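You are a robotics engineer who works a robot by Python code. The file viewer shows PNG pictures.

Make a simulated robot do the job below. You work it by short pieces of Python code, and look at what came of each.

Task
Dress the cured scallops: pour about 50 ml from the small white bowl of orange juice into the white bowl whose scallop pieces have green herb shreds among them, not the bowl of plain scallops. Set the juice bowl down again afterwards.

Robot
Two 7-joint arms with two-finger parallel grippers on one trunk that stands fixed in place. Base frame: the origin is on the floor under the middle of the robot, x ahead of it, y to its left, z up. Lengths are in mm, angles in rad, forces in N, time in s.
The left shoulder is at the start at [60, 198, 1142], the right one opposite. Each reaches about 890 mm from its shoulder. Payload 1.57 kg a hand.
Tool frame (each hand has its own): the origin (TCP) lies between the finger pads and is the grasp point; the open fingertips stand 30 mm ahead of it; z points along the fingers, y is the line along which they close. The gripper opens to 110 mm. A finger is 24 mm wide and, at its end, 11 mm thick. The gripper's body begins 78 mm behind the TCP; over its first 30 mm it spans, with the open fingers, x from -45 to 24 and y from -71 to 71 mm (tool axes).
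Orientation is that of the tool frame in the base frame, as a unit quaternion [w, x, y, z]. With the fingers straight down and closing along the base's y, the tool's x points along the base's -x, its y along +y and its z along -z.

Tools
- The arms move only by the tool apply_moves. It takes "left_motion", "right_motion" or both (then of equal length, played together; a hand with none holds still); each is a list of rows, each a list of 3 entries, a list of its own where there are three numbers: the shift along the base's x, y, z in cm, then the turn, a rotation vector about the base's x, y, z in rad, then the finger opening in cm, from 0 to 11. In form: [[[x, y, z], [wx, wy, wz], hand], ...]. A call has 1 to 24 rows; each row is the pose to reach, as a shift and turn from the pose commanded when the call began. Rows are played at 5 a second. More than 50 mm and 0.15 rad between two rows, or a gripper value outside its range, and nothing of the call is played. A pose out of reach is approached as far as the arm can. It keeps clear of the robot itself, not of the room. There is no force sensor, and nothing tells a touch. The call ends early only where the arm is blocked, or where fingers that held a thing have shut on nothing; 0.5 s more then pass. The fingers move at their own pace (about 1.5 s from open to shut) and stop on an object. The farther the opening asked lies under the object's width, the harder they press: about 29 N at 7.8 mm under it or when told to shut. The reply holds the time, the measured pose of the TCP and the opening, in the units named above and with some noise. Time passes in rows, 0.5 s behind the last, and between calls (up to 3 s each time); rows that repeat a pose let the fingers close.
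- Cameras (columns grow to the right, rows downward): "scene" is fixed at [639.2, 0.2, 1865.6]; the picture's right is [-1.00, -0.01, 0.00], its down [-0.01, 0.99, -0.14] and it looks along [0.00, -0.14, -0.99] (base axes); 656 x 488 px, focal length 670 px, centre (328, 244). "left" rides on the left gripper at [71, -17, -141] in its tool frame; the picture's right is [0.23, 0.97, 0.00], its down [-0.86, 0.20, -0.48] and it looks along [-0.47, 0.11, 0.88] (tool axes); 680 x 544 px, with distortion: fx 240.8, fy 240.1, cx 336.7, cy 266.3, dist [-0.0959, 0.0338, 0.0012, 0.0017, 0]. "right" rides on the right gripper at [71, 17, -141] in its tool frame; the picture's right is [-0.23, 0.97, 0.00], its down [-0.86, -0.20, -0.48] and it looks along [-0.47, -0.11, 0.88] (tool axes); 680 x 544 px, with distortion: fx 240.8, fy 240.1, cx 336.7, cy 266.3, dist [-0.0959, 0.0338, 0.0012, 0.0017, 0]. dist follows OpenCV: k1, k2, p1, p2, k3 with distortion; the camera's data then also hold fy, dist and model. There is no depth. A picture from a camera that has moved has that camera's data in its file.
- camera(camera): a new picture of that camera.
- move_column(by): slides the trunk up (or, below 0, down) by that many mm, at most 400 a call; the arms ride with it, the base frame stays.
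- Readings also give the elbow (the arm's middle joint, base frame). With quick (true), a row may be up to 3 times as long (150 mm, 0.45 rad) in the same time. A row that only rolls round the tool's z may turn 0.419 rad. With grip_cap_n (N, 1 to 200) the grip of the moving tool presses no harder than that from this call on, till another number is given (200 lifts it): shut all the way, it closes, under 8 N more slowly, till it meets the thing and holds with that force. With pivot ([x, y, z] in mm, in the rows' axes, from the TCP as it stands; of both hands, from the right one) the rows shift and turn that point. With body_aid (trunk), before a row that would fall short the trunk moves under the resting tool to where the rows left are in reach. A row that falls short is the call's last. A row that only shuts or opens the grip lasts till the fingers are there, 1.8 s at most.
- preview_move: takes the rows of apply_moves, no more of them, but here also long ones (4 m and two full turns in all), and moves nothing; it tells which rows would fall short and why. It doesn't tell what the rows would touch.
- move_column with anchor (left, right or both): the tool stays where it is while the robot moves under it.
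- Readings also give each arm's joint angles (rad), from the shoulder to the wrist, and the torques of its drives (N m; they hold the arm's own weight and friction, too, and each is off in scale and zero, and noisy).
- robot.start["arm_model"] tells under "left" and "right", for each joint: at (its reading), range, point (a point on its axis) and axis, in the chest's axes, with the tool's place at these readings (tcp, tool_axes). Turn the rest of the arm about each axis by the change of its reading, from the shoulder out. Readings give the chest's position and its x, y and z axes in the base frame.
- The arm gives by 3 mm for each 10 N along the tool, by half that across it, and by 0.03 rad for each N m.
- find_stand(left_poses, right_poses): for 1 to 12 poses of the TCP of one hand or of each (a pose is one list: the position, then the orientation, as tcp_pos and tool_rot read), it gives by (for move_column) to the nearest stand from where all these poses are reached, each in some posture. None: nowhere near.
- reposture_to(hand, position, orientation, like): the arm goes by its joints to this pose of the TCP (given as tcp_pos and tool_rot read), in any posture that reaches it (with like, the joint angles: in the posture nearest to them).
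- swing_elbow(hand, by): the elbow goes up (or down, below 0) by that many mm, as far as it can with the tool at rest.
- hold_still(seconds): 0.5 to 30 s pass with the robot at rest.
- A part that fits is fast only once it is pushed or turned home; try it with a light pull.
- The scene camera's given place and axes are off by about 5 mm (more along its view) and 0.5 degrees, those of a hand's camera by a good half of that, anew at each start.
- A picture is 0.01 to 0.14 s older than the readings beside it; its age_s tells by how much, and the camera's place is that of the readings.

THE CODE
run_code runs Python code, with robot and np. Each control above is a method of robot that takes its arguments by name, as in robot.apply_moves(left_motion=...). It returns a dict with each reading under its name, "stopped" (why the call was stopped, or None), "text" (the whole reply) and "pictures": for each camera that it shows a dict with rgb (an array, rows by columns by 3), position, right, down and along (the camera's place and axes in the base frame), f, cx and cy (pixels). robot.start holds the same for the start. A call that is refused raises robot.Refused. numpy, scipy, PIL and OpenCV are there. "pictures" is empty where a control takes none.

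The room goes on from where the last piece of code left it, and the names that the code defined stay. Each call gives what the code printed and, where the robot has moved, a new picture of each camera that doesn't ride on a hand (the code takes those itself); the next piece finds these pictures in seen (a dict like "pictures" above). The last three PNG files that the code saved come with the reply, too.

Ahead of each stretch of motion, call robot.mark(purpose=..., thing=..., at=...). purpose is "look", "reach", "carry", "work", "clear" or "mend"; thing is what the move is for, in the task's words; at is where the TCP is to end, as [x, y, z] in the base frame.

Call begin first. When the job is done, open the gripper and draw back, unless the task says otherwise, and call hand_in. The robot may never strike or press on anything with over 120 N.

Request:
begin()

```text
The code runs in /workdir/runs/start0.
time_s: 0.0
left_tcp_pos: [498.9, 138.5, 1167.1]
left_tool_rot: [0.001, 0.0, 1.0, 0.0]
left_finger_gap: 110.1
left_joint angles: [-0.923, 0.393, -0.777, 1.52, -0.075, 1.396, 0.192]
left_joint torques: [-4.0, -6.98, 0.86, -7.18, 0.07, 0.01, -0.01]
left_elbow: [165.9, 201.0, 1433.8]
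right_tcp_pos: [504.6, -301.5, 1166.9]
right_tool_rot: [0.0, 0.0, 1.0, -0.001]
right_finger_gap: 110.2
right_joint angles: [-0.759, 0.358, -1.002, 1.457, -0.044, 1.41, -0.197]
right_joint torques: [-4.3, -6.28, 0.35, -7.45, -0.09, 0.03, -0.12]
right_elbow: [175.1, -232.3, 1427.1]
trunk travel left (down, up): [-590.0, 0.0]
chest position: [1.6, -0.3, 1142.2]
chest axes: [[1.0, -0.0002, -0.0016], [0.0002, 1.0, 0.0003], [0.0016, -0.0003, 1.0]]
at 0 s; pictures: scene
```

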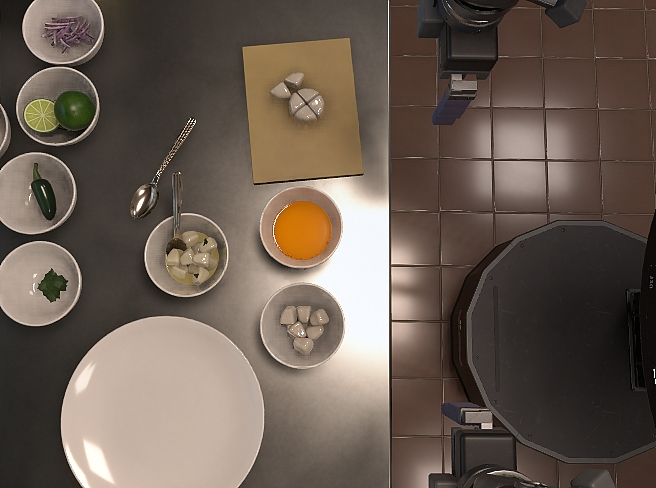

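```python
from PIL import Image
import cv2, json
print(robot.start.keys())
s=robot.start['pictures']['scene']
print({k:v for k,v in s.items() if k!='rgb'})
im=Image.fromarray(s['rgb']); im.crop((110,140,400,400)).resize((1160,1040),Image.LANCZOS).save('a.png')
L=robot.camera(camera='left'); R=robot.camera(camera='right')
print(L.keys())
l=L['pictures']['left']; r=R['pictures']['right']
print({k:v for k,v in l.items() if k!='rgb'});print({k:v for k,v in r.items() if k!='rgb'})
Image.fromarray(l['rgb']).resize((1360,1088),Image.LANCZOS).save('l.png');Image.fromarray(r['rgb']).resize((1360,1088),Image.LANCZOS).save('r.png')
print(robot.start['arm_model'])
```

```text
dict_keys(['stopped', 'text', 'time_s', 'left_tcp_pos', 'left_tool_rot', 'left_finger_gap', 'left_joint angles', 'left_joint torques', 'left_elbow', 'right_tcp_pos', 'right_tool_rot', 'right_finger_gap', 'right_joint angles', 'right_joint torques', 'right_elbow', 'trunk travel left (down, up)', 'chest position', 'chest axes', 'pictures', 'arm_model'])
{'position': array([6.3920e+02, 2.0000e-01, 1.8656e+03]), 'right': array([-1.    , -0.0086,  0.    ]), 'down': array([-0.0085,  0.9907, -0.1357]), 'along': array([ 0.0012, -0.1357, -0.9907]), 'f': 670.4, 'cx': 328.0, 'cy': 244.0, 'age_s': 0.085}
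dict_keys(['stopped', 'text', 'taken', 'pictures'])
{'position': array([ 428.7,  123. , 1306.5]), 'right': array([-2.269e-01,  9.739e-01, -5.000e-04]), 'down': array([0.8555, 0.1994, 0.4778]), 'along': array([ 0.4654,  0.108 , -0.8785]), 'f': 240.8, 'cx': 336.7, 'cy': 266.3, 'fy': 240.1, 'dist': array([-0.0959,  0.0338,  0.0012,  0.0017,  0.    ]), 'model': 'radial', 'age_s': 0.044}
{'position': array([ 435.5, -284.9, 1308.5]), 'right': array([ 2.284e-01,  9.736e-01, -5.000e-04]), 'down': array([ 0.8549, -0.2003,  0.4786]), 'along': array([ 0.4659, -0.1097, -0.878 ]), 'f': 240.8, 'cx': 336.7, 'cy': 266.3, 'fy': 240.1, 'dist': array([-0.0959,  0.0338,  0.0012,  0.0017,  0.    ]), 'model': 'radial', 'age_s': 0.044}
{'left': {'at': [-0.92241, 0.39218, -0.77685, 1.52088, -0.0747, 1.39626, 0.19199], 'range': [[-2.25147, 2.25147], [-1.46608, 2.05949], [-2.56563, 2.56563], [0.03491, 2.56563], [-2.86234, 2.86234], [-1.41372, 1.41372], [-3.00197, 3.00197]], 'point': [[58.4, 143.8, -150.3], [58.1, 198.8, 0.3], [79.3, 201.7, 90.2], [163.2, 201.5, 292.0], [273.5, 182.9, 309.2], [493.8, 140.2, 270.3], [494.0, 140.1, 200.3]], 'axis': [[-0.0015, 0.3432, 0.9393], [0.7974, 0.5672, -0.2059], [-0.2292, -0.0311, -0.9729], [0.1774, 0.9814, -0.0731], [-0.9673, 0.1876, 0.1706], [0.1904, 0.9817, 0.0004], [-0.0032, 0.0003, 1.0]], 'slides': [False, False, False, False, False, False, False], 'tcp': [494.6, 140.1, 27.3], 'tool_axes': [[-1.0, -0.0003, -0.0032], [-0.0003, 1.0, -0.0003], [0.0032, -0.0003, -1.0]]}, 'right': {'at': [-0.75869, 0.35814, -1.00182, 1.45752, -0.04346, 1.40953, -0.19635], 'range': [[-2.25147, 2.25147], [-1.46608, 2.05949], [-2.56563, 2.56563], [0.03491, 2.56563], [-2.86234, 2.86234], [-1.41372, 1.41372], [-3.00197, 3.00197]], 'point': [[58.4, -143.1, -150.2], [58.1, -198.0, 0.4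], [81.5, -206.8, 89.4], [170.1, -233.7, 287.4], [279.2, -257.0, 306.3], [499.9, -301.0, 270.7], [500.2, -301.1, 200.7]], 'axis': [[0.0015, 0.3426, -0.9395], [-0.6884, 0.6818, 0.2475], [0.2528, -0.0943, 0.9629], [0.202, 0.9785, 0.0428], [0.9687, -0.1931, -0.156], [0.1955, 0.9807, -0.0001], [0.0046, -0.001, -1.0]], 'slides': [False, False, False, False, False, False, False], 'tcp': [501.0, -301.3, 27.7], 'tool_axes': [[-1.0, 0.0004, -0.0046], [0.0004, 1.0, -0.001], [0.0046, -0.001, -1.0]]}}
at 0 s; pictures: a.png, l.png, r.png
```

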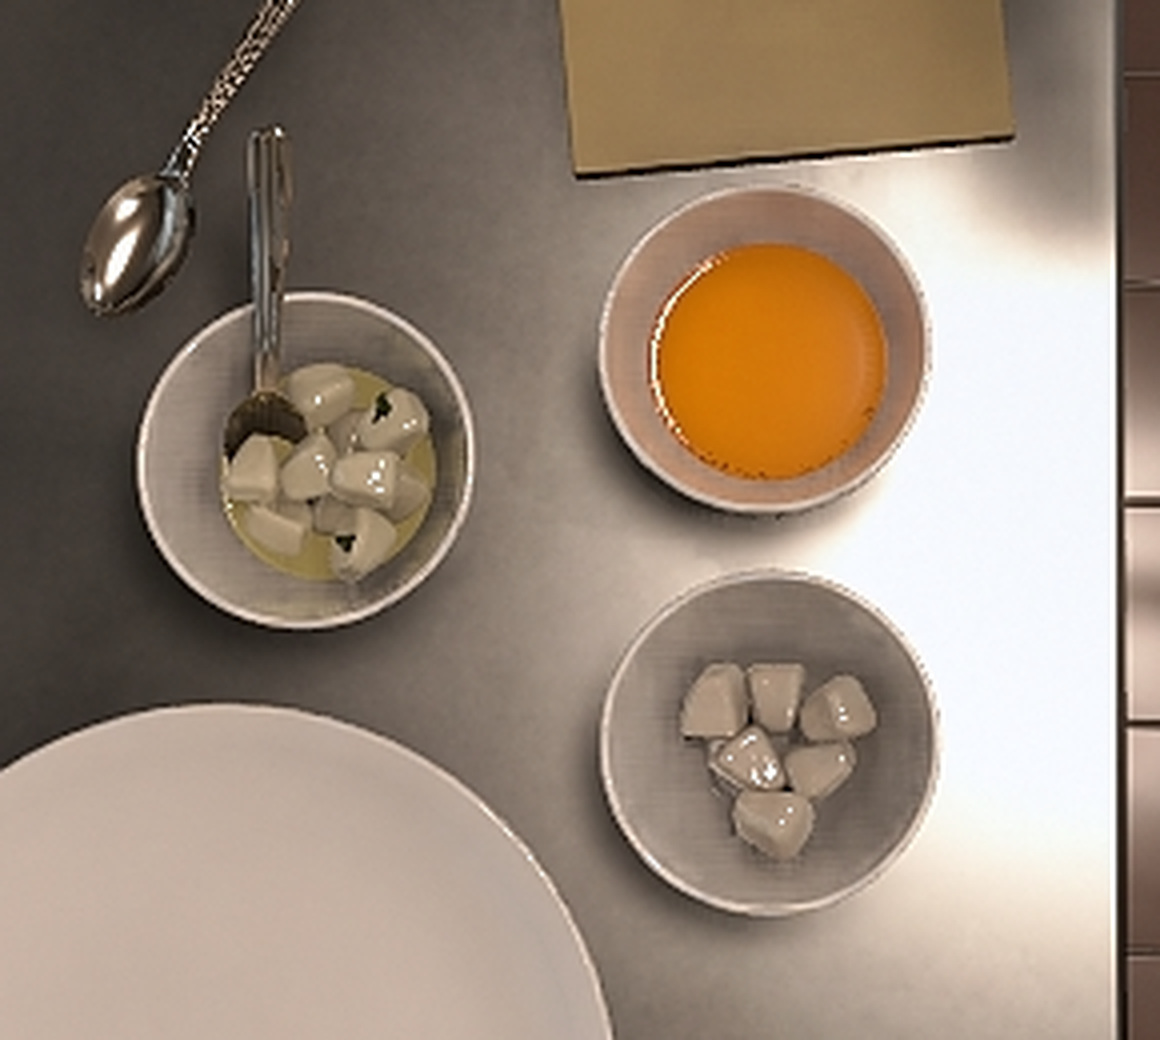

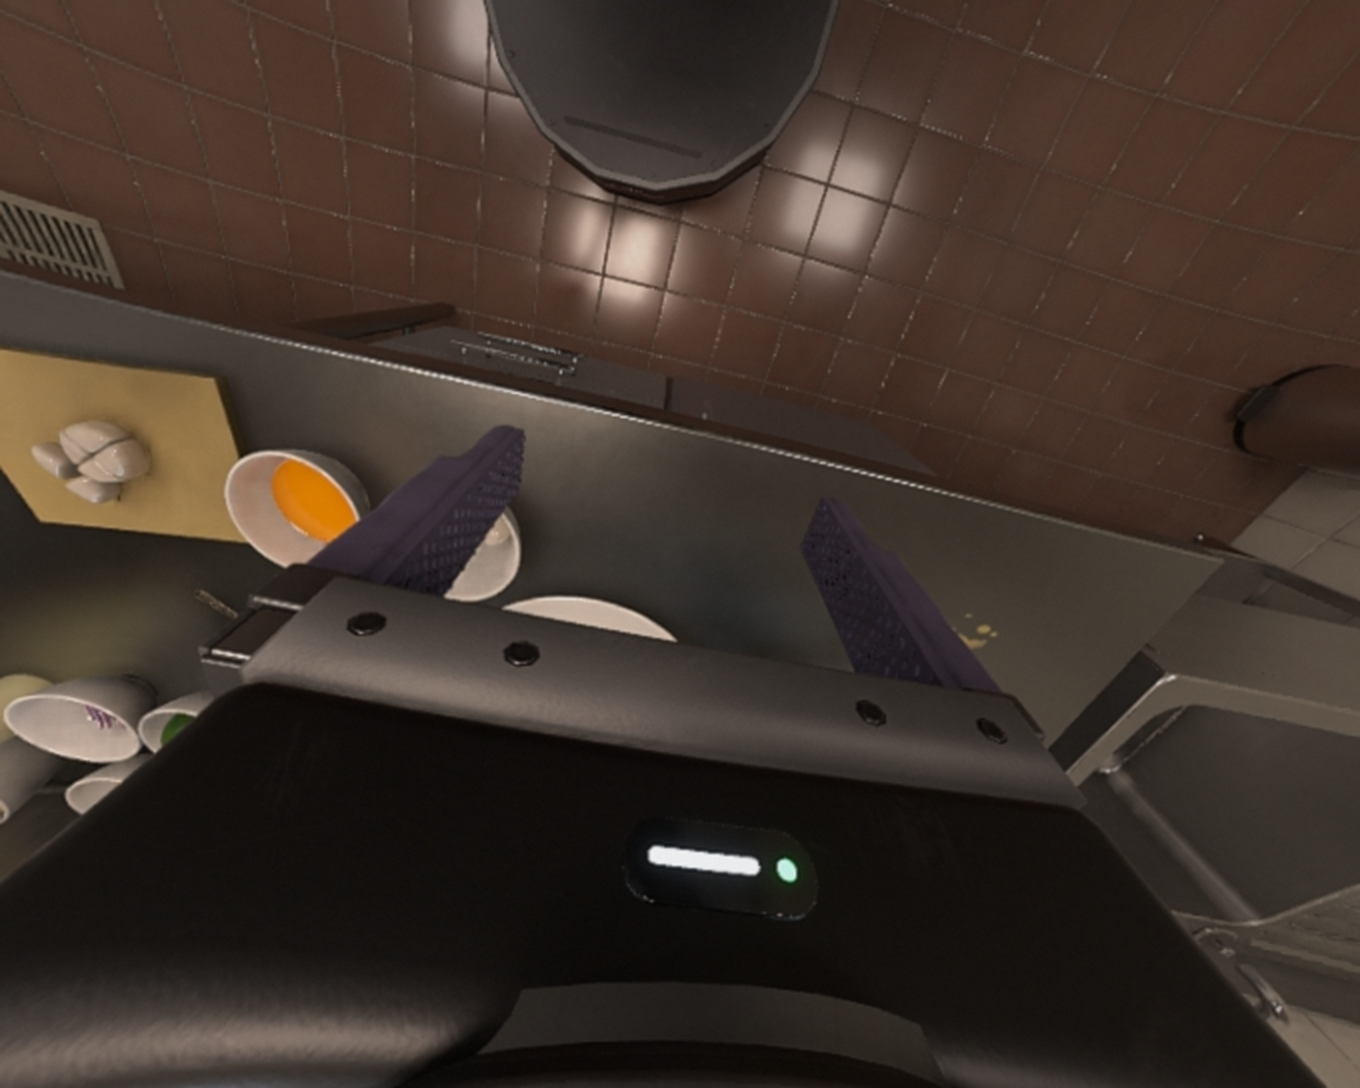

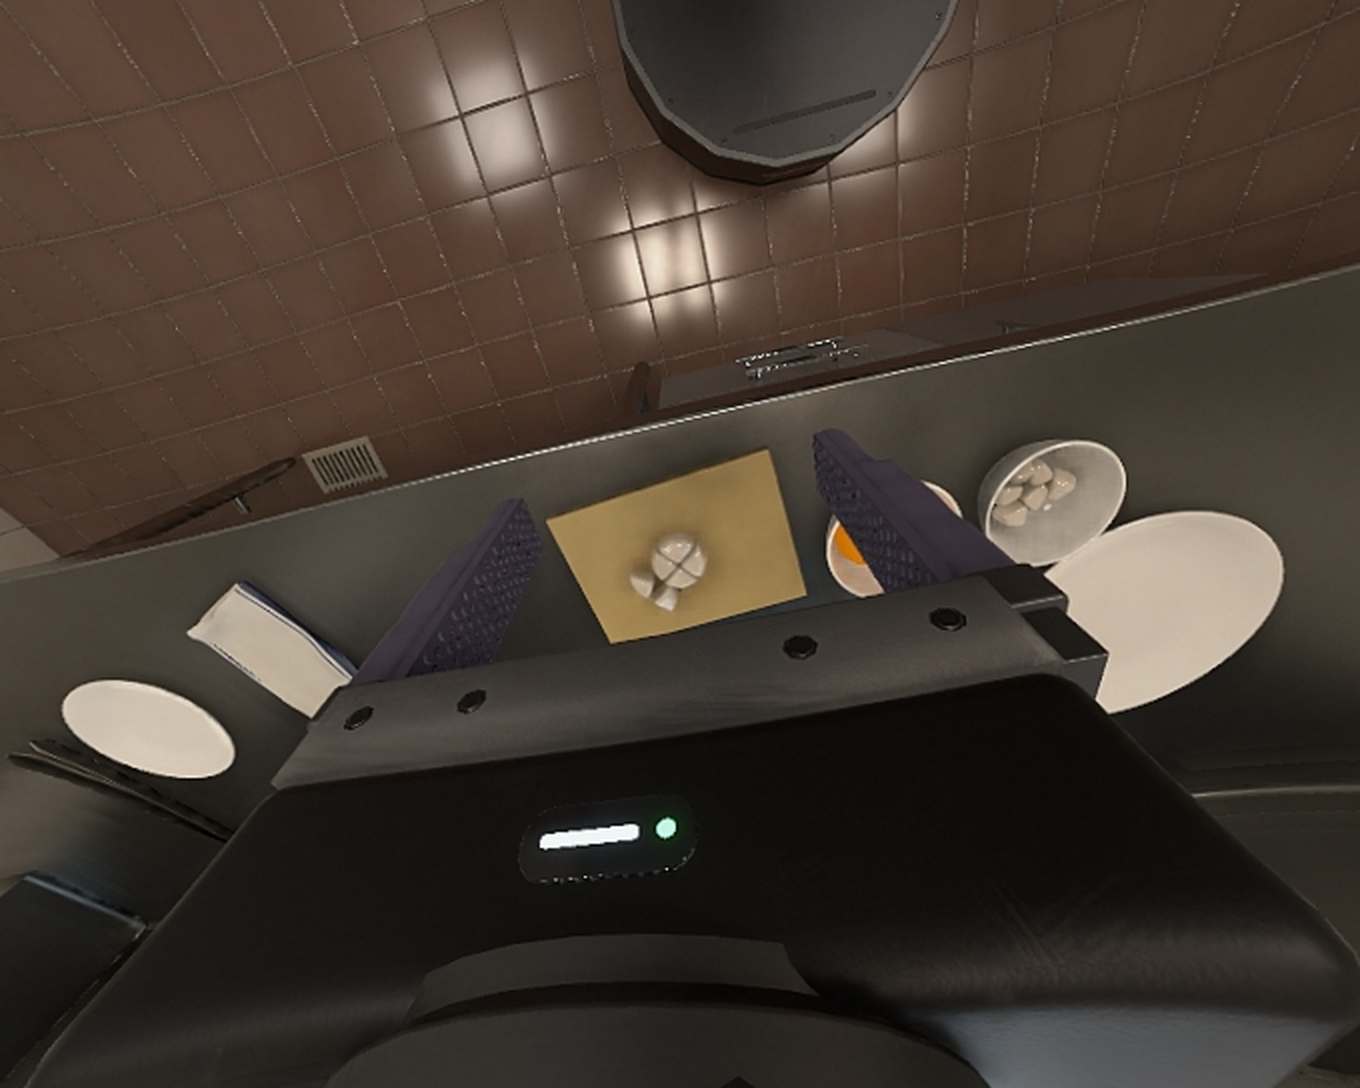

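```python
from scipy.optimize import least_squares
from scipy.spatial.transform import Rotation as Rot
def K(c): return np.array([[c['f'],0,c['cx']],[0,c.get('fy',c['f']),c['cy']],[0,0,1.]])
def CR(c):
    M=np.array([c['right'],c['down'],c['along']]); u,_,vt=np.linalg.svd(M); return u@vt
def proj(c,P):
    P=np.atleast_2d(np.array(P,float)); Q=(P-c['position'])@CR(c).T
    uv,_=cv2.projectPoints(Q.reshape(-1,1,3),np.zeros(3),np.zeros(3),K(c),np.array(c.get('dist',np.zeros(5)),float))
    return uv.reshape(-1,2)
def ray(c,uv):
    uv=np.atleast_2d(np.array(uv,float))
    n=cv2.undistortPointsIter(uv.reshape(-1,1,2),K(c),np.array(c.get('dist',np.zeros(5)),float),None,None,(3,100,1e-9)).reshape(-1,2)
    d=np.c_[n,np.ones(len(n))]@CR(c); return d/np.linalg.norm(d,axis=1)[:,None]
def onz(c,uv,z):
    d=ray(c,uv); t=(z-c['position'][2])/d[:,2]; return c['position']+d*t[:,None]
def tri(obs):
    A=np.zeros((3,3));b=np.zeros(3)
    for c,uv in obs:
        d=ray(c,uv)[0]; M=np.eye(3)-np.outer(d,d); A+=M; b+=M@c['position']
    P=np.linalg.solve(A,b)
    return P,[np.round(proj(c,P)[0]-uv,1) for c,uv in obs]
h=lambda u,v:(u/2-.25,v/2-.25)
print(tri([(s,(362.7,174)),(l,h(216,378)),(r,h(768,449))]))
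print(tri([(s,(253.5,183)),(r,h(806,594))]))
print(tri([(s,(349.5,39)),(r,h(547,520))]))
def crop(c,box,k,name):
    Image.fromarray(c['rgb']).crop(box).resize(((box[2]-box[0])*k,(box[3]-box[1])*k),Image.BICUBIC).save(name)
crop(l,(100,205,280,315),7,'l.png'); crop(r,(400,205,580,315),7,'r.png'); crop(s,(250,175,355,280),10,'a.png')
```

```text
(array([ 585.00434323, -237.09036195,  909.99750692]), [array([ 3.8, -1.9]), array([3.1, 3.3]), array([-0.3,  0.3])])
(array([ 749.71776121, -219.68191426,  906.66541794]), [array([0.2, 0.4]), array([-0.2,  0.2])])
(array([ 610.59087395, -449.5738877 ,  898.1755816 ]), [array([-0.1, -1.5]), array([ 1. , -0.5])])
at 0 s; pictures: l.png, r.png, a.png
```

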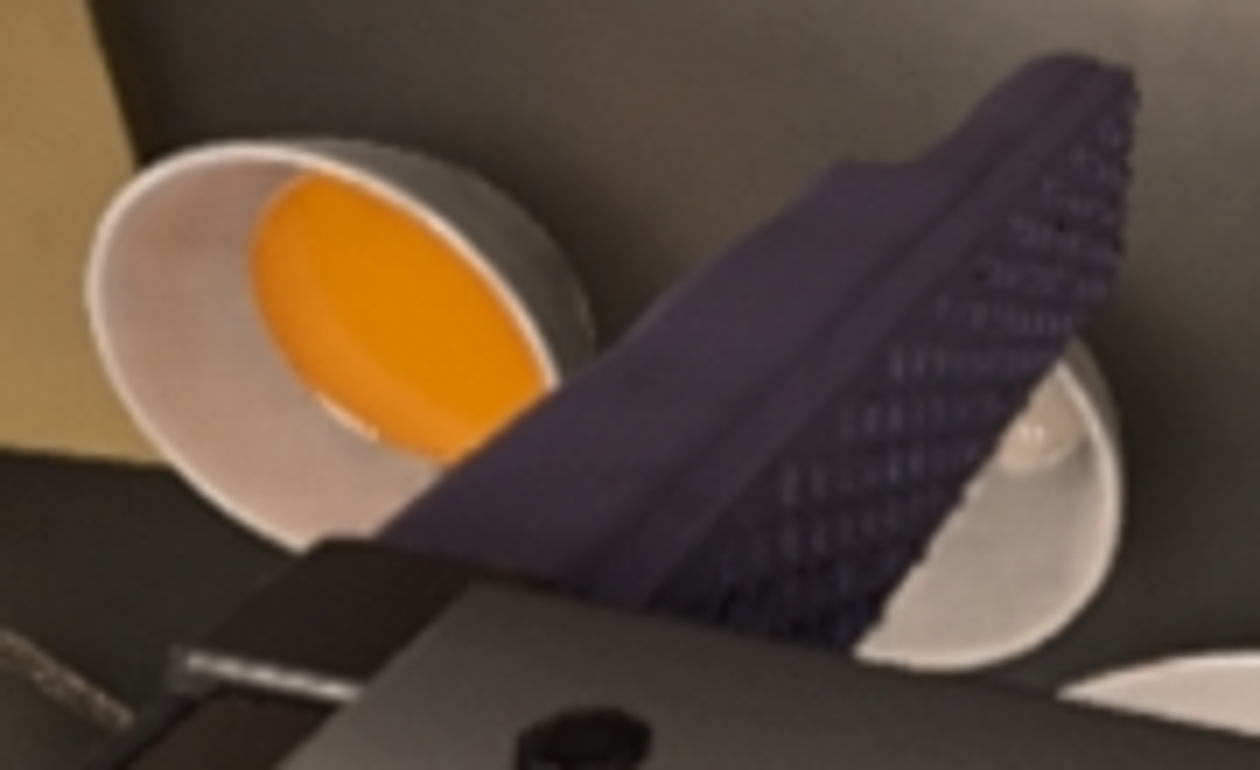

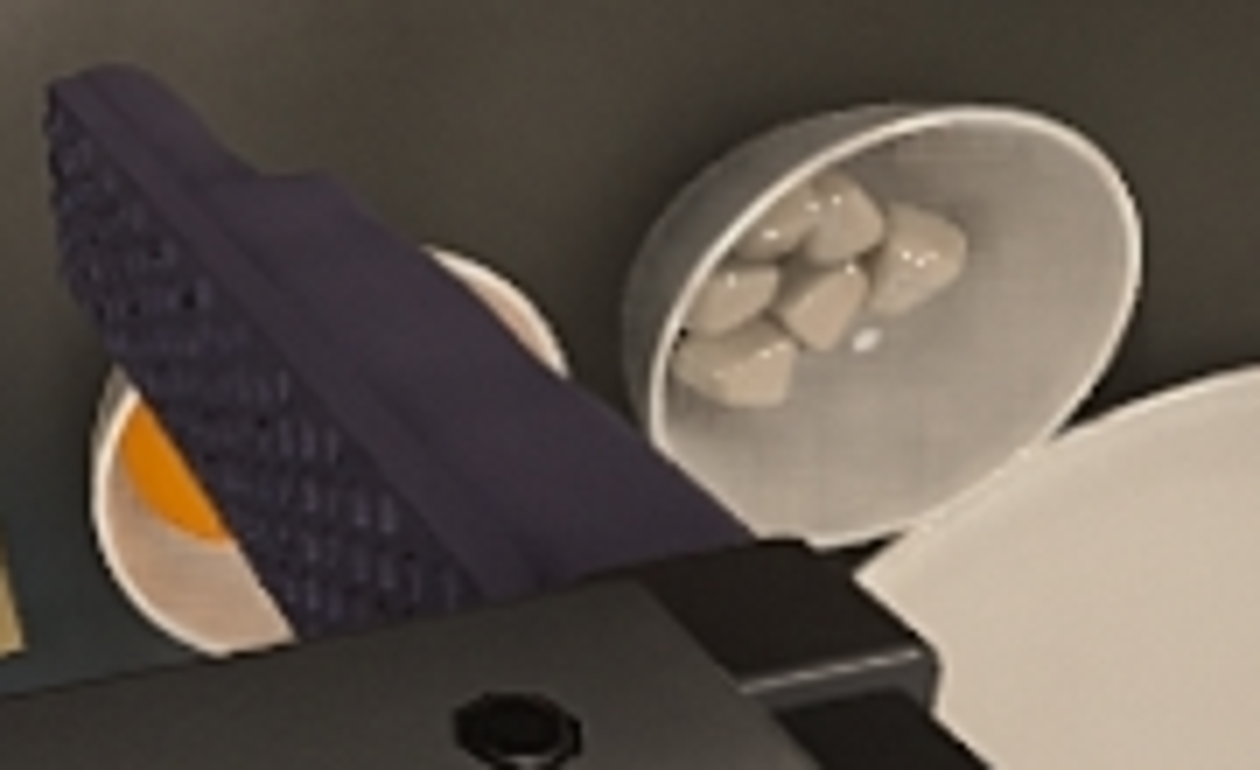

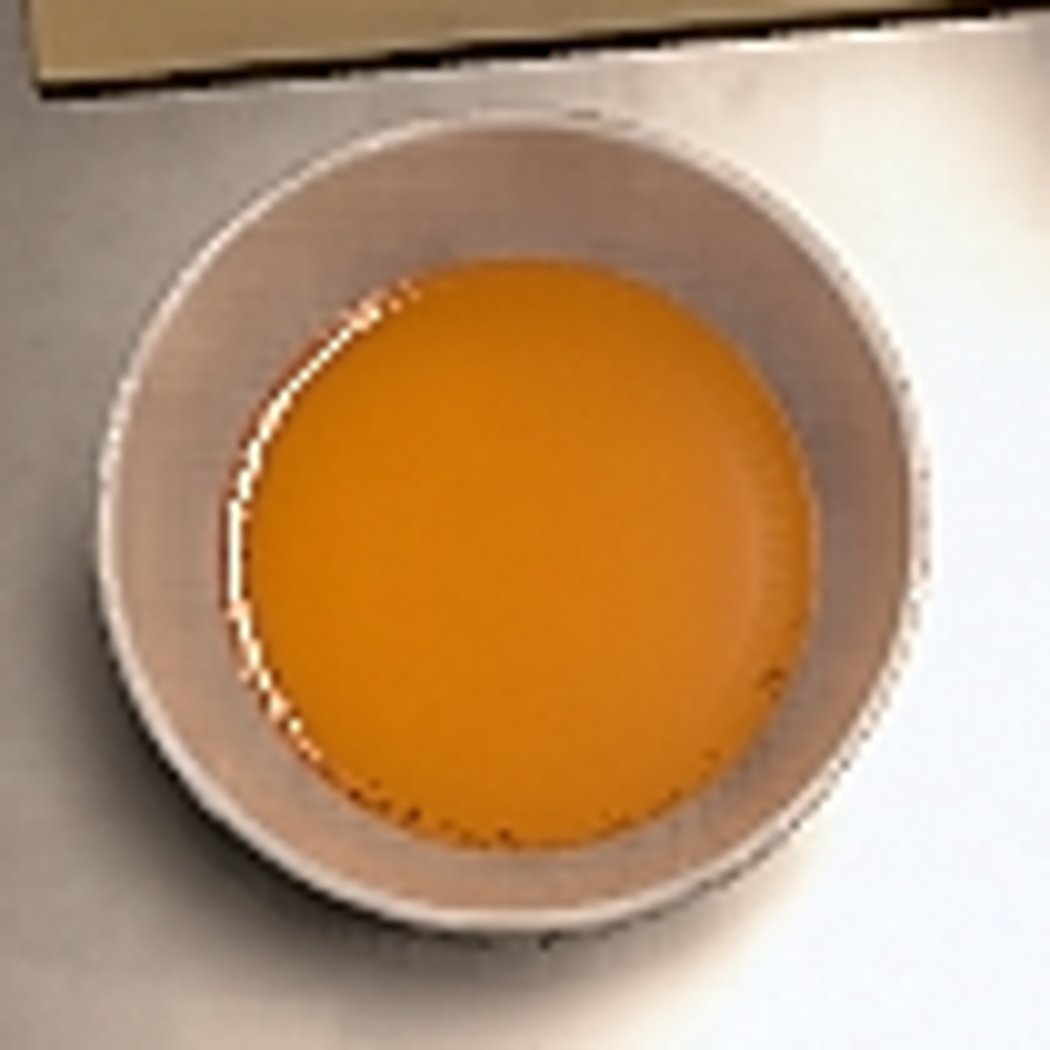

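```python
def avgpic(name,n=6):
    ps=[robot.camera(camera=name)['pictures'][name] for _ in range(n)]
    c=dict(ps[0]); c['f32']=np.mean([p['rgb'].astype(np.float32) for p in ps],0); c['rgb']=c['f32'].round().astype(np.uint8)
    for k in ['position','right','down','along']: c[k]=np.mean([p[k] for p in ps],0)
    return c
s0,l0,r0=avgpic('scene'),avgpic('left'),avgpic('right')
def cc(pts,box,k): return (np.array(pts,float)+.5)/k-.5+np.array(box[:2])
# rim centre-lines
J_s=cc([(108,520),(520,120),(920,520),(520,920),(228,240),(808,245),(222,805),(803,800)],(250,175),10)
J_l=cc([(96,290),(125,200),(240,150),(330,165),(440,225),(520,320),(548,375),(125,410),(200,490),(280,542)],(100,205),7)
J_r=cc([(100,490),(115,420),(120,575),(190,642),(450,257),(520,300),(560,360)],(400,205),7)
P_r=cc([(657,420),(685,320),(770,205),(880,130),(970,113),(1080,150),(1134,250),(1110,350),(1050,435),(830,542)],(400,205),7)
P_l=cc([(1070,375),(1105,450),(1115,520),(1085,605),(1000,655),(900,662)],(100,205),7)
P_s=cc([(605,740),(770,572),(937,740),(770,910),(653,622),(888,622),(653,860),(888,860)],(110,140),4)
T_s=cc([(141,460),(306,296),(472,460),(306,626),(190,343),(423,343),(190,578),(423,578)],(110,140),4)
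Q_s=cc([(222,550),(520,255),(820,550),(520,853),(310,340),(733,342),(310,765),(730,765)],(250,175),10)
Q_l=cc([(248,265),(270,205),(305,175),(270,345),(330,415),(400,452),(440,463)],(100,205),7)
def circres(c,uv,p):
    X=onz(c,uv,p[2]); return np.hypot(X[:,0]-p[0],X[:,1]-p[1])-p[3]
def fitc(obs,p0):
    o=least_squares(lambda p:np.concatenate([circres(c,uv,p) for c,uv in obs]),p0); return o.x.round(1),o.fun.round(1)
print(fitc([(s0,J_s),(l0,J_l),(r0,J_r)],[680,-150,950,55]))
print(fitc([(l0,J_l),(r0,J_r)],[680,-150,950,55]))
print(fitc([(s0,P_s),(l0,P_l),(r0,P_r)],[680,-15,950,55]))
print(fitc([(l0,P_l),(r0,P_r)],[680,-15,950,55]))
print(fitc([(s0,Q_s),(l0,Q_l)],[680,-150,920,45]))
crop(l0,(100,205,280,315),7,'l.png'); crop(r0,(400,205,580,315),7,'r.png'); crop(s0,(120,160,250,310),8,'a.png')
```

```text
(array([ 673.4, -149.2,  960.9,   57.3]), array([ 2.3, -3. , -5.8, -0.6,  0.1, -5.8,  2.4, -3.7,  2.1,  3.9,  4.7,
        3.8,  2. , -1.5, -2.3,  2.9, -0.1, -1.9, -0.7,  0.3, -1.5, -1.1,
        1.7,  0.8,  0.8]))
(array([ 668.9, -150.1,  963.4,   56.8]), array([-1.2, -0. ,  1.3,  1.3,  1.1, -0.5, -0.3,  1.2,  0. , -0.3, -0.9,
       -0.8, -0.4,  1.3, -0.8, -0.9, -0. ]))
(array([670.5, -13.2, 959.4,  56.1]), array([ 2.8,  1.7, -3.6, -1.1,  3.3, -1.6,  1.1, -3.4,  2.5, -0.2, -1.2,
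       -1.8, -3.6, -3. , -0.5, -2.2, -0.6,  2.7,  2.7,  1.3,  1.9,  1.7,
        1.8, -0.5]))
(array([666.9, -13.3, 961.9,  55.9]), array([ 1.8, -0. , -0.3, -0.1, -1.5, -1.3,  1.4, -1.3, -1.1,  0.9,  0.3,
       -1.4, -0.5,  0.3,  1.4,  1.4]))
(array([ 675.2, -151.5,  925. ,   43.8]), array([ 1.5, -3.4, -4. ,  2. , -0.6, -4.9,  2.6, -1. ,  3.6,  3.5,  3.8,
        2.4,  0.5, -2.5, -3.4]))
at 0 s; pictures: l.png, r.png, a.png
```

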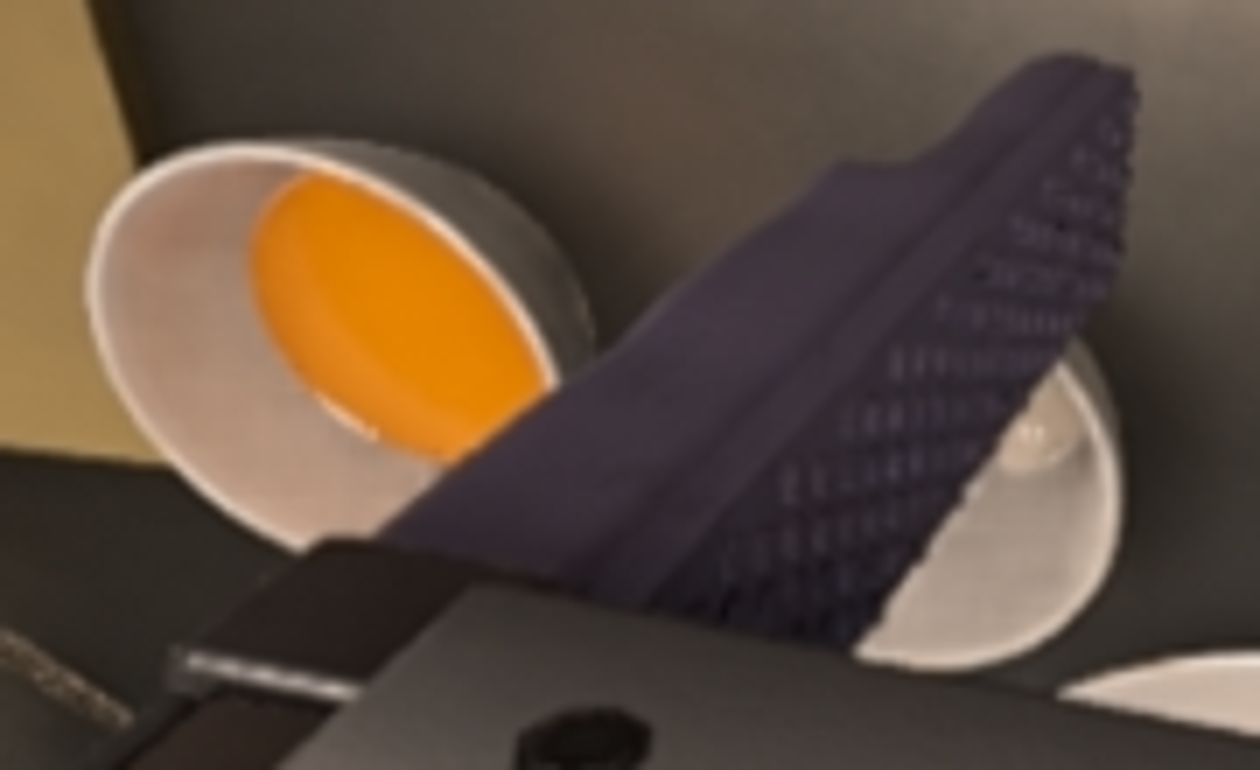

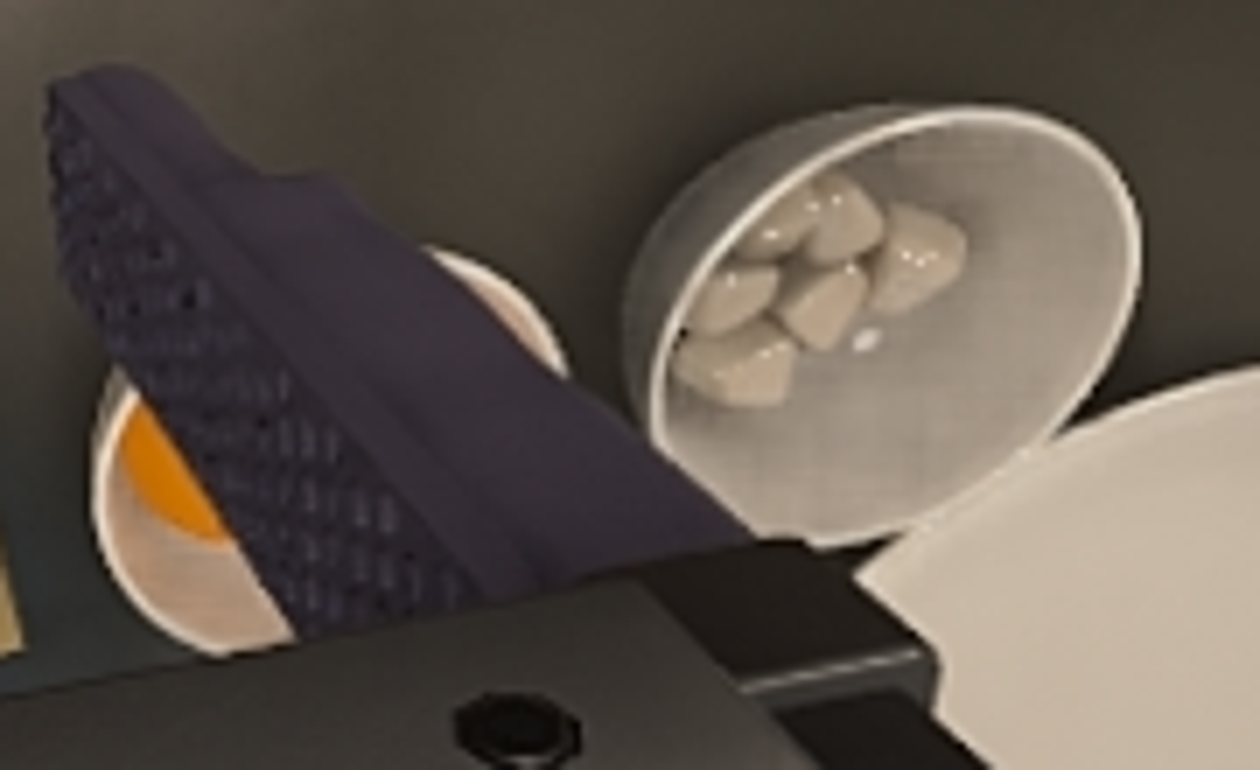

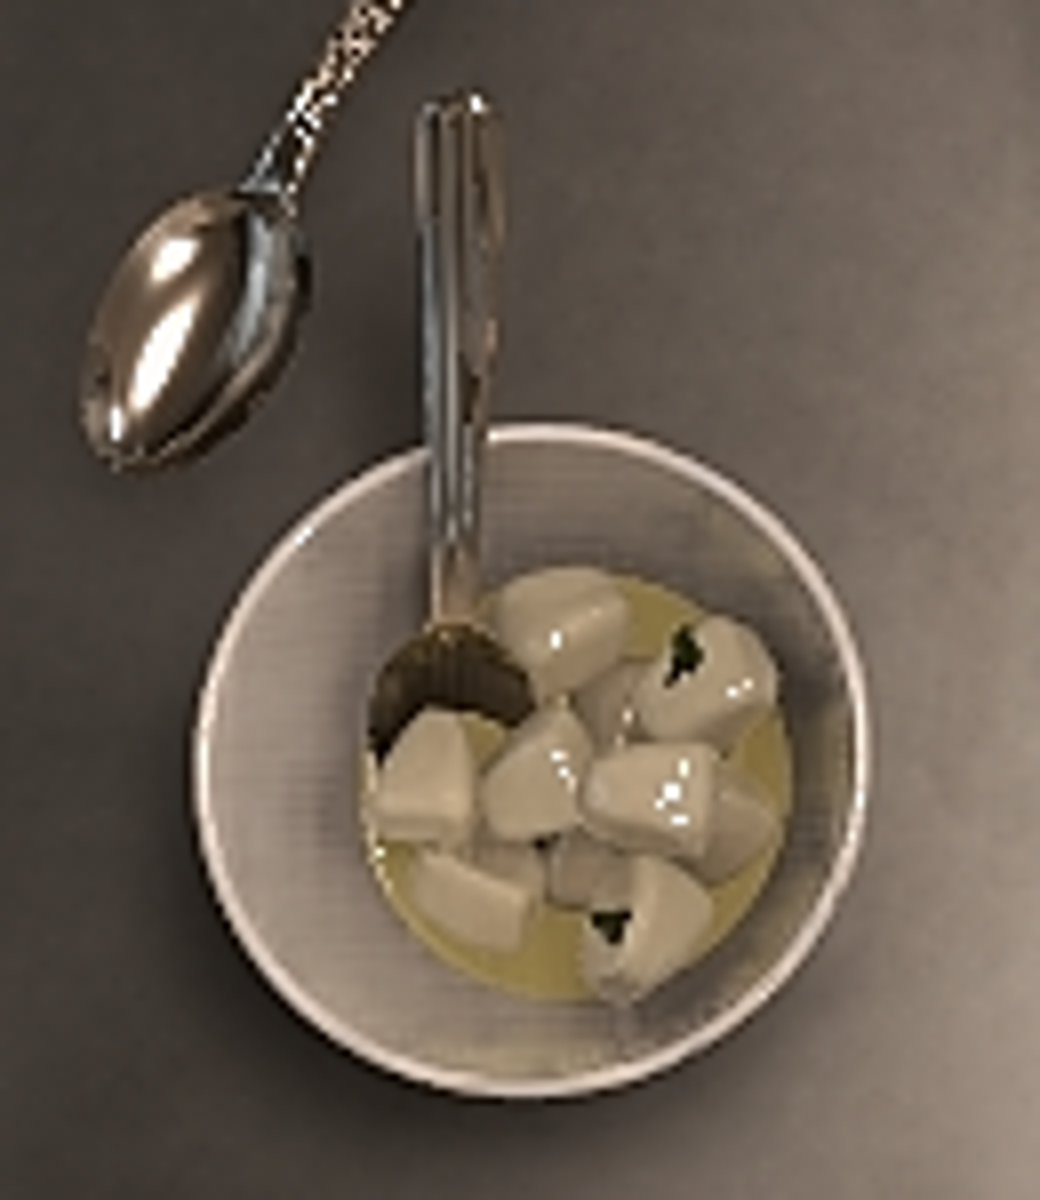

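```python
def fitz(c,uv,z):
    o=least_squares(lambda p:circres(c,uv,[p[0],p[1],z,p[2]]),[700,-100,55]); return o.x.round(1)
for n,uv in [('J',J_s),('P',P_s),('T',T_s)]: print(n,fitz(s0,uv,960))
print('Q',fitz(s0,Q_s,923))
Z=np.array([0,0,1.])
def q2R(q): return Rot.from_quat([q[1],q[2],q[3],q[0]])
def R2q(R): x=R.as_quat(); return [x[3],x[0],x[1],x[2]]
def frame(az,al):
    g=np.array([np.cos(az),np.sin(az),0]); p=np.cross(Z,g)
    zt=-(np.sin(al)*g+np.cos(al)*Z); return g,p,Rot.from_matrix(np.c_[p,np.cross(zt,p),zt])
cur=[np.array(robot.start['right_tcp_pos']),q2R(robot.start['right_tool_rot'])]
def rows(poses,base=None):
    b=base or cur
    return [[((P-b[0])/10).tolist(),(R*b[1].inv()).as_rotvec().tolist(),float(o)] for P,R,o in poses]
C=np.array([670,-150,960.]); T=np.array([824,-111,960.])
for azd in [170,160,150]:
    g,p,Rg=frame(np.radians(azd),np.radians(15)); zt=Rg.apply(Z)
    G=C+55.5*g-6*zt; lip=C+56*p
    def tilt(th,Lp):
        Rt=Rot.from_rotvec(np.cross(Z,p)*np.radians(th)); return Lp+Rt.apply(G-lip),Rt*Rg,0
    ps=[(G-75*zt,Rg,4),(G,Rg,4),(G+85*Z,Rg,0),tilt(0,T-20*p+85*Z),tilt(40,T-20*p+40*Z),tilt(60,T-20*p+25*Z),tilt(75,T-20*p+25*Z)]
    print(azd,robot.preview_move(right_motion=rows(ps))['text'])
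crop(l0,(0,320,120,420),10,'l.png')
```

```text
J [ 677.6 -147.9   55.5]
P [673.8 -14.5  55.9]
T [ 833.  -107.8   56.5]
Q [ 678.1 -149.2   42.8]
170 right hand would fall short: row 4, 5 (row 4: joint 6 at its end (1 is at the shoulder); short by 54.0 mm and 0.0 rad; another posture of the arm reaches the last pose; with body_aid the robot looks for a place from which the rows are in reach)
160 right hand would fall short: row 4, 5 (row 4: joint 6 at its end (1 is at the shoulder); short by 76.0 mm and 0.0 rad; another posture of the arm reaches the last pose; with body_aid the robot looks for a place from which the rows are in reach)
150 right hand would fall short: row 4, 5 (row 4: joint 6 at its end (1 is at the shoulder); short by 101.0 mm and 0.0 rad; another posture of the arm reaches the last pose; with body_aid the robot looks for a place from which the rows are in reach)
at 0 s; pictures: scene, l.png
```

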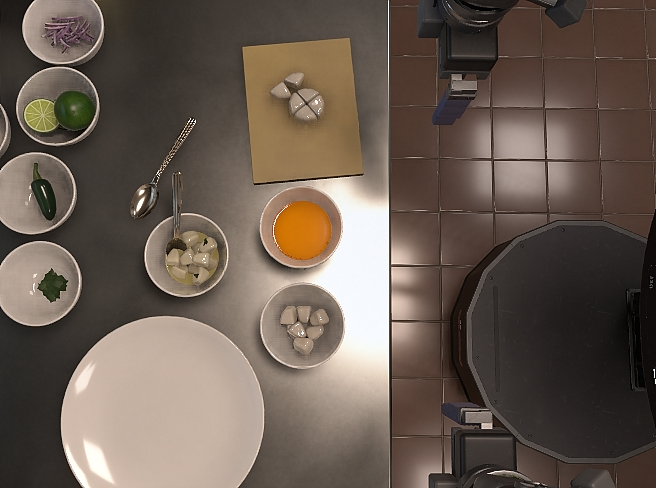

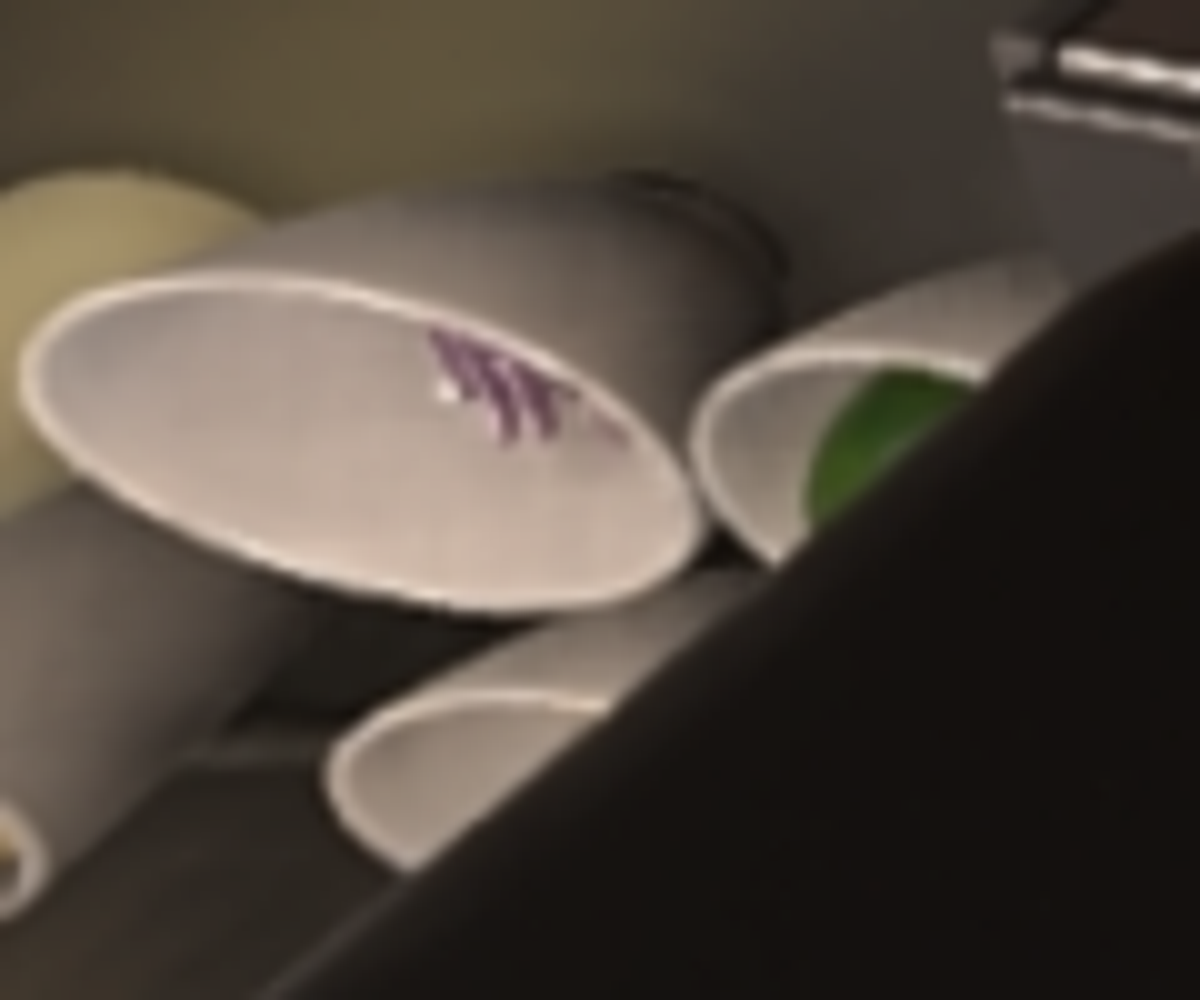

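```python
for azd in [200,190,180,170,160]:
  for al in [13,18]:
    g,p,Rg=frame(np.radians(azd),np.radians(al)); zt=Rg.apply(Z)
    G=C+55.5*g-6*zt; lip=C+56*p
    def tilt(th,Lp):
        Rt=Rot.from_rotvec(np.cross(Z,p)*np.radians(th)); return Lp+Rt.apply(G-lip),Rt*Rg,0
    ps=[(G-75*zt,Rg,4),(G,Rg,4),(G+80*Z,Rg,0),tilt(10,(T-20*p+lip)/2+75*Z),tilt(25,T-20*p+58*Z),tilt(32,T-20*p+48*Z),tilt(40,T-20*p+40*Z),tilt(50,T-20*p+30*Z),tilt(60,T-20*p+25*Z),tilt(70,T-20*p+25*Z)]
    o=robot.preview_move(right_motion=rows(ps));print(azd,al,o['text'])
print(o.keys())
```

```text
200 13 right hand would fall short: row 5, 6, 7, 8, 9, 10 (row 5: joint 6 at its end (1 is at the shoulder); short by 38.0 mm and 0.14 rad; no clear posture reaches the last pose from here; with body_aid the robot looks for a place from which the rows are in reach)
200 18 right hand would fall short: row 5, 6, 7, 8, 9, 10 (row 5: joint 6 at its end (1 is at the shoulder); short by 13.0 mm and 0.035 rad; no clear posture reaches the last pose from here; it does with the tool turned by [0.052, -0.175, -0.489] rad about the base axes; with body_aid the robot looks for a place from which the rows are in reach)
190 13 right hand would fall short: row 5, 6, 7, 8, 9, 10 (row 5: joint 6 at its end (1 is at the shoulder); short by 27.0 mm and 0.07 rad; no clear posture reaches the last pose from here; it does with the tool turned by [0.035, -0.175, -0.489] rad about the base axes; with body_aid the robot looks for a place from which the rows are in reach)
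190 18 right hand would fall short: row 7, 8, 9, 10 (row 7: joint 6 at its end (1 is at the shoulder); short by 6.0 mm and 0.157 rad; no clear posture reaches the last pose from here; it does with the tool turned by [0.035, -0.175, -0.489] rad about the base axes; with body_aid the robot looks for a place from which the rows are in reach)
180 13 right hand would fall short: row 5, 6, 7, 8, 9, 10 (row 5: joint 6 at its end (1 is at the shoulder); short by 23.0 mm and 0.07 rad; no clear posture reaches the last pose from here; it does with the tool turned by [0.0, -0.087, -0.244] rad about the base axes; with body_aid the robot looks for a place from which the rows are in reach)
180 18 every row is in reach
170 13 right hand would fall short: row 5, 6 (row 5: the arm is stretched; short by 23.0 mm and 0.07 rad; another posture of the arm reaches the last pose; with body_aid the robot looks for a place from which the rows are in reach)
170 18 every row is in reach
160 13 right hand would fall short: row 5 (row 5: the arm is stretched; short by 30.0 mm and 0.07 rad; another posture of the arm reaches the last pose; with body_aid the robot looks for a place from which the rows are in reach)
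160 18 every row is in reach
dict_keys(['stopped', 'text', 'every row is in reach', 'pictures'])
at 0 s; pictures: scene
```

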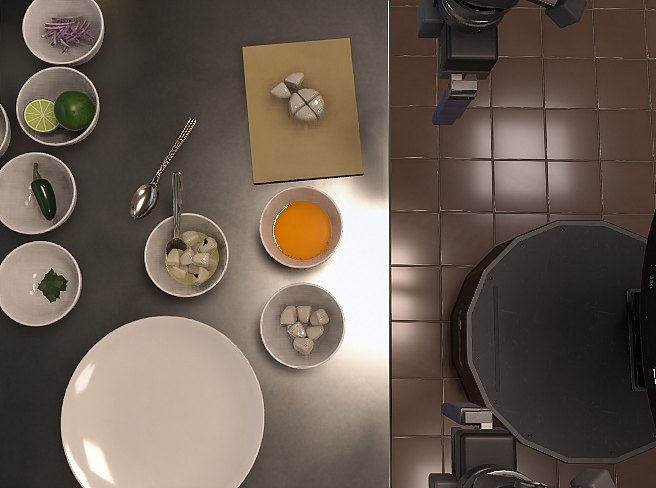

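```python
from scipy.spatial.transform import Slerp
def ease(t): return t*t*(3-2*t)
def seg(a,b,n,e=ease):
    sl=Slerp([0,1],Rot.concatenate([a[1],b[1]]))
    return [(a[0]+(b[0]-a[0])*e(t),sl(min(1,max(0,e(t)))),a[2]+(b[2]-a[2])*e(t)) for t in np.arange(1,n+1)/n]
def play(ps,**k):
    global cur,last
    last=robot.apply_moves(right_motion=rows(ps),**k)
    cur=[ps[-1][0].copy(),ps[-1][1]]
    print('stopped',last['stopped'],'t',last['time_s'],'pos',last['right_tcp_pos'],'aim',cur[0].round(1),'roterr',np.degrees((q2R(last['right_tool_rot'])*cur[1].inv()).as_rotvec()).round(2),'gap',last['right_finger_gap'])
    print(last['right_joint angles'],last['right_joint torques'],last['right_elbow'],last['chest position'])
    return last
g,p,Rg=frame(np.radians(165),np.radians(17)); zt=Rg.apply(Z)
G=C+55.5*g-6*zt; pre=G-70*zt
ps=seg((cur[0],cur[1],11),(pre,Rg,4),16)
print(robot.preview_move(right_motion=rows(ps))['text'])
robot.mark(purpose='reach',thing='small white bowl of orange juice',at=G.round().tolist())
play(ps)
r1=avgpic('right'); st1=last
crop(r1,(0,0,680,544),2,'r.png')
```

```text
every row is in reach
stopped None t 4.2 pos [595.0, -130.3, 1033.3] aim [ 594.9 -129.9 1032.7] roterr [0.01 0.02 0.13] gap 39.6
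[-0.728, 0.6, -0.618, 1.658, -0.192, 0.78, -1.007] [-5.05, -12.42, -0.24, -6.89, -0.3, -0.33, -0.08] [221.2, -170.8, 1404.3] [1.8, 0.2, 1142.1]
at 4 s; pictures: scene, r.png
```

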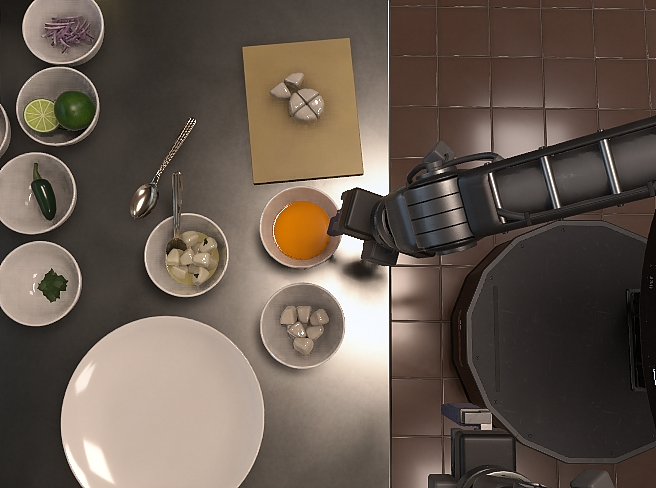

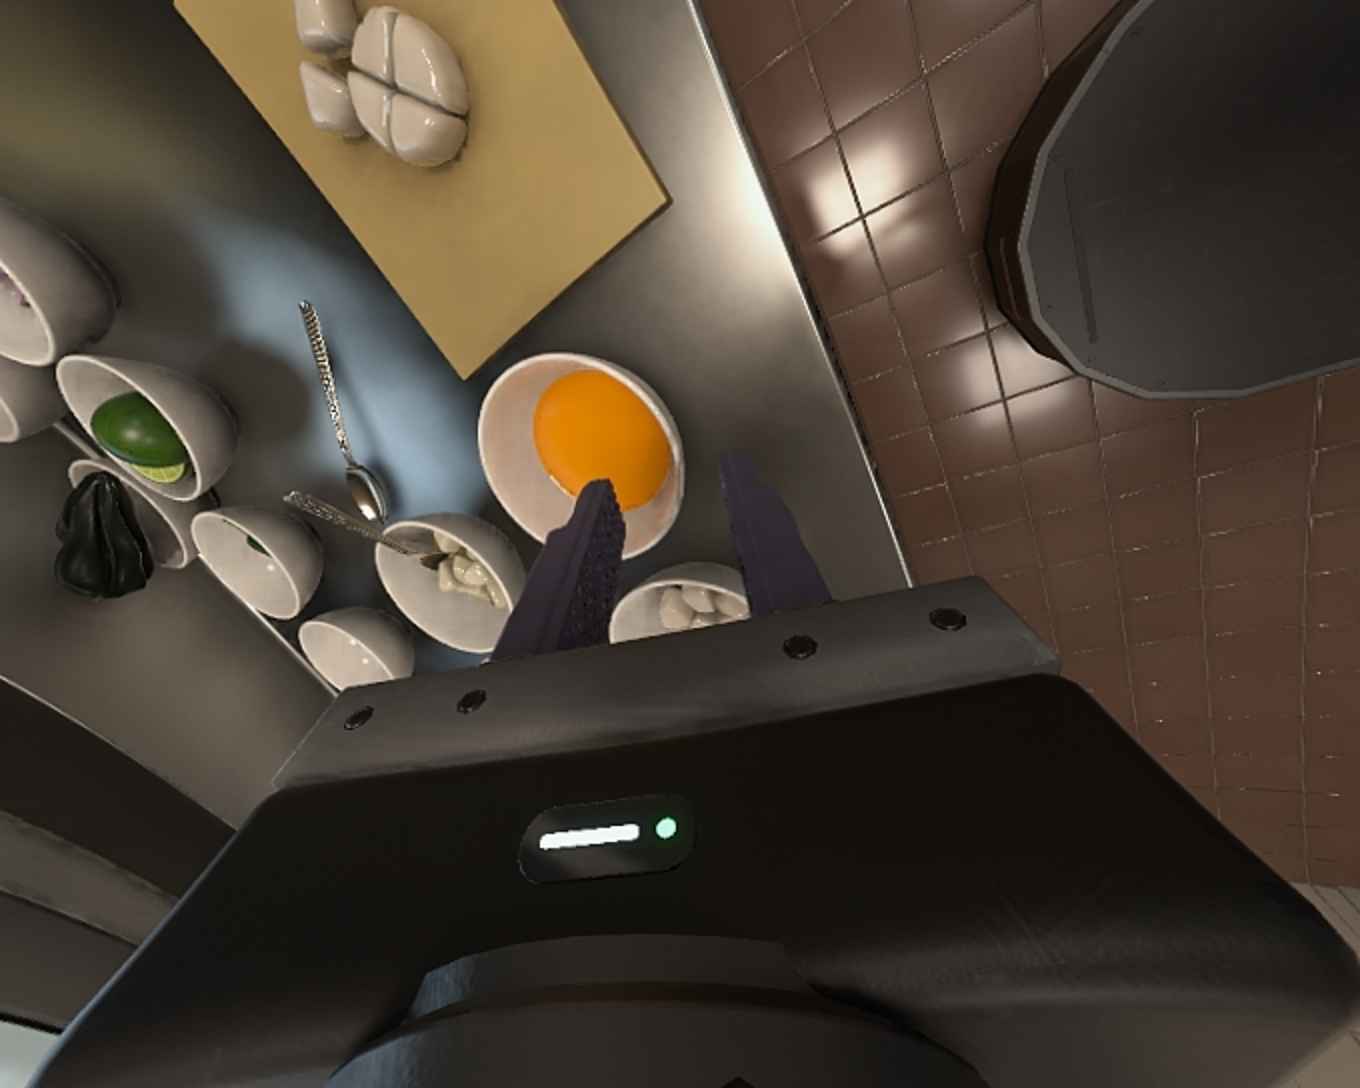

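```python
def cropg(c,box,k,name,gam=1.0):
    a=(255*(c['f32']/255)**gam).clip(0,255).astype(np.uint8)
    Image.fromarray(a).crop(box).resize(((box[2]-box[0])*k,(box[3]-box[1])*k),Image.BICUBIC).save(name)
cropg(r1,(225,165,355,290),9,'a.png'); cropg(r1,(130,230,280,340),9,'l.png',.7); cropg(r1,(0,85,170,320),6,'r.png',.6)
```

```text
at 4 s; pictures: a.png, l.png, r.png
```

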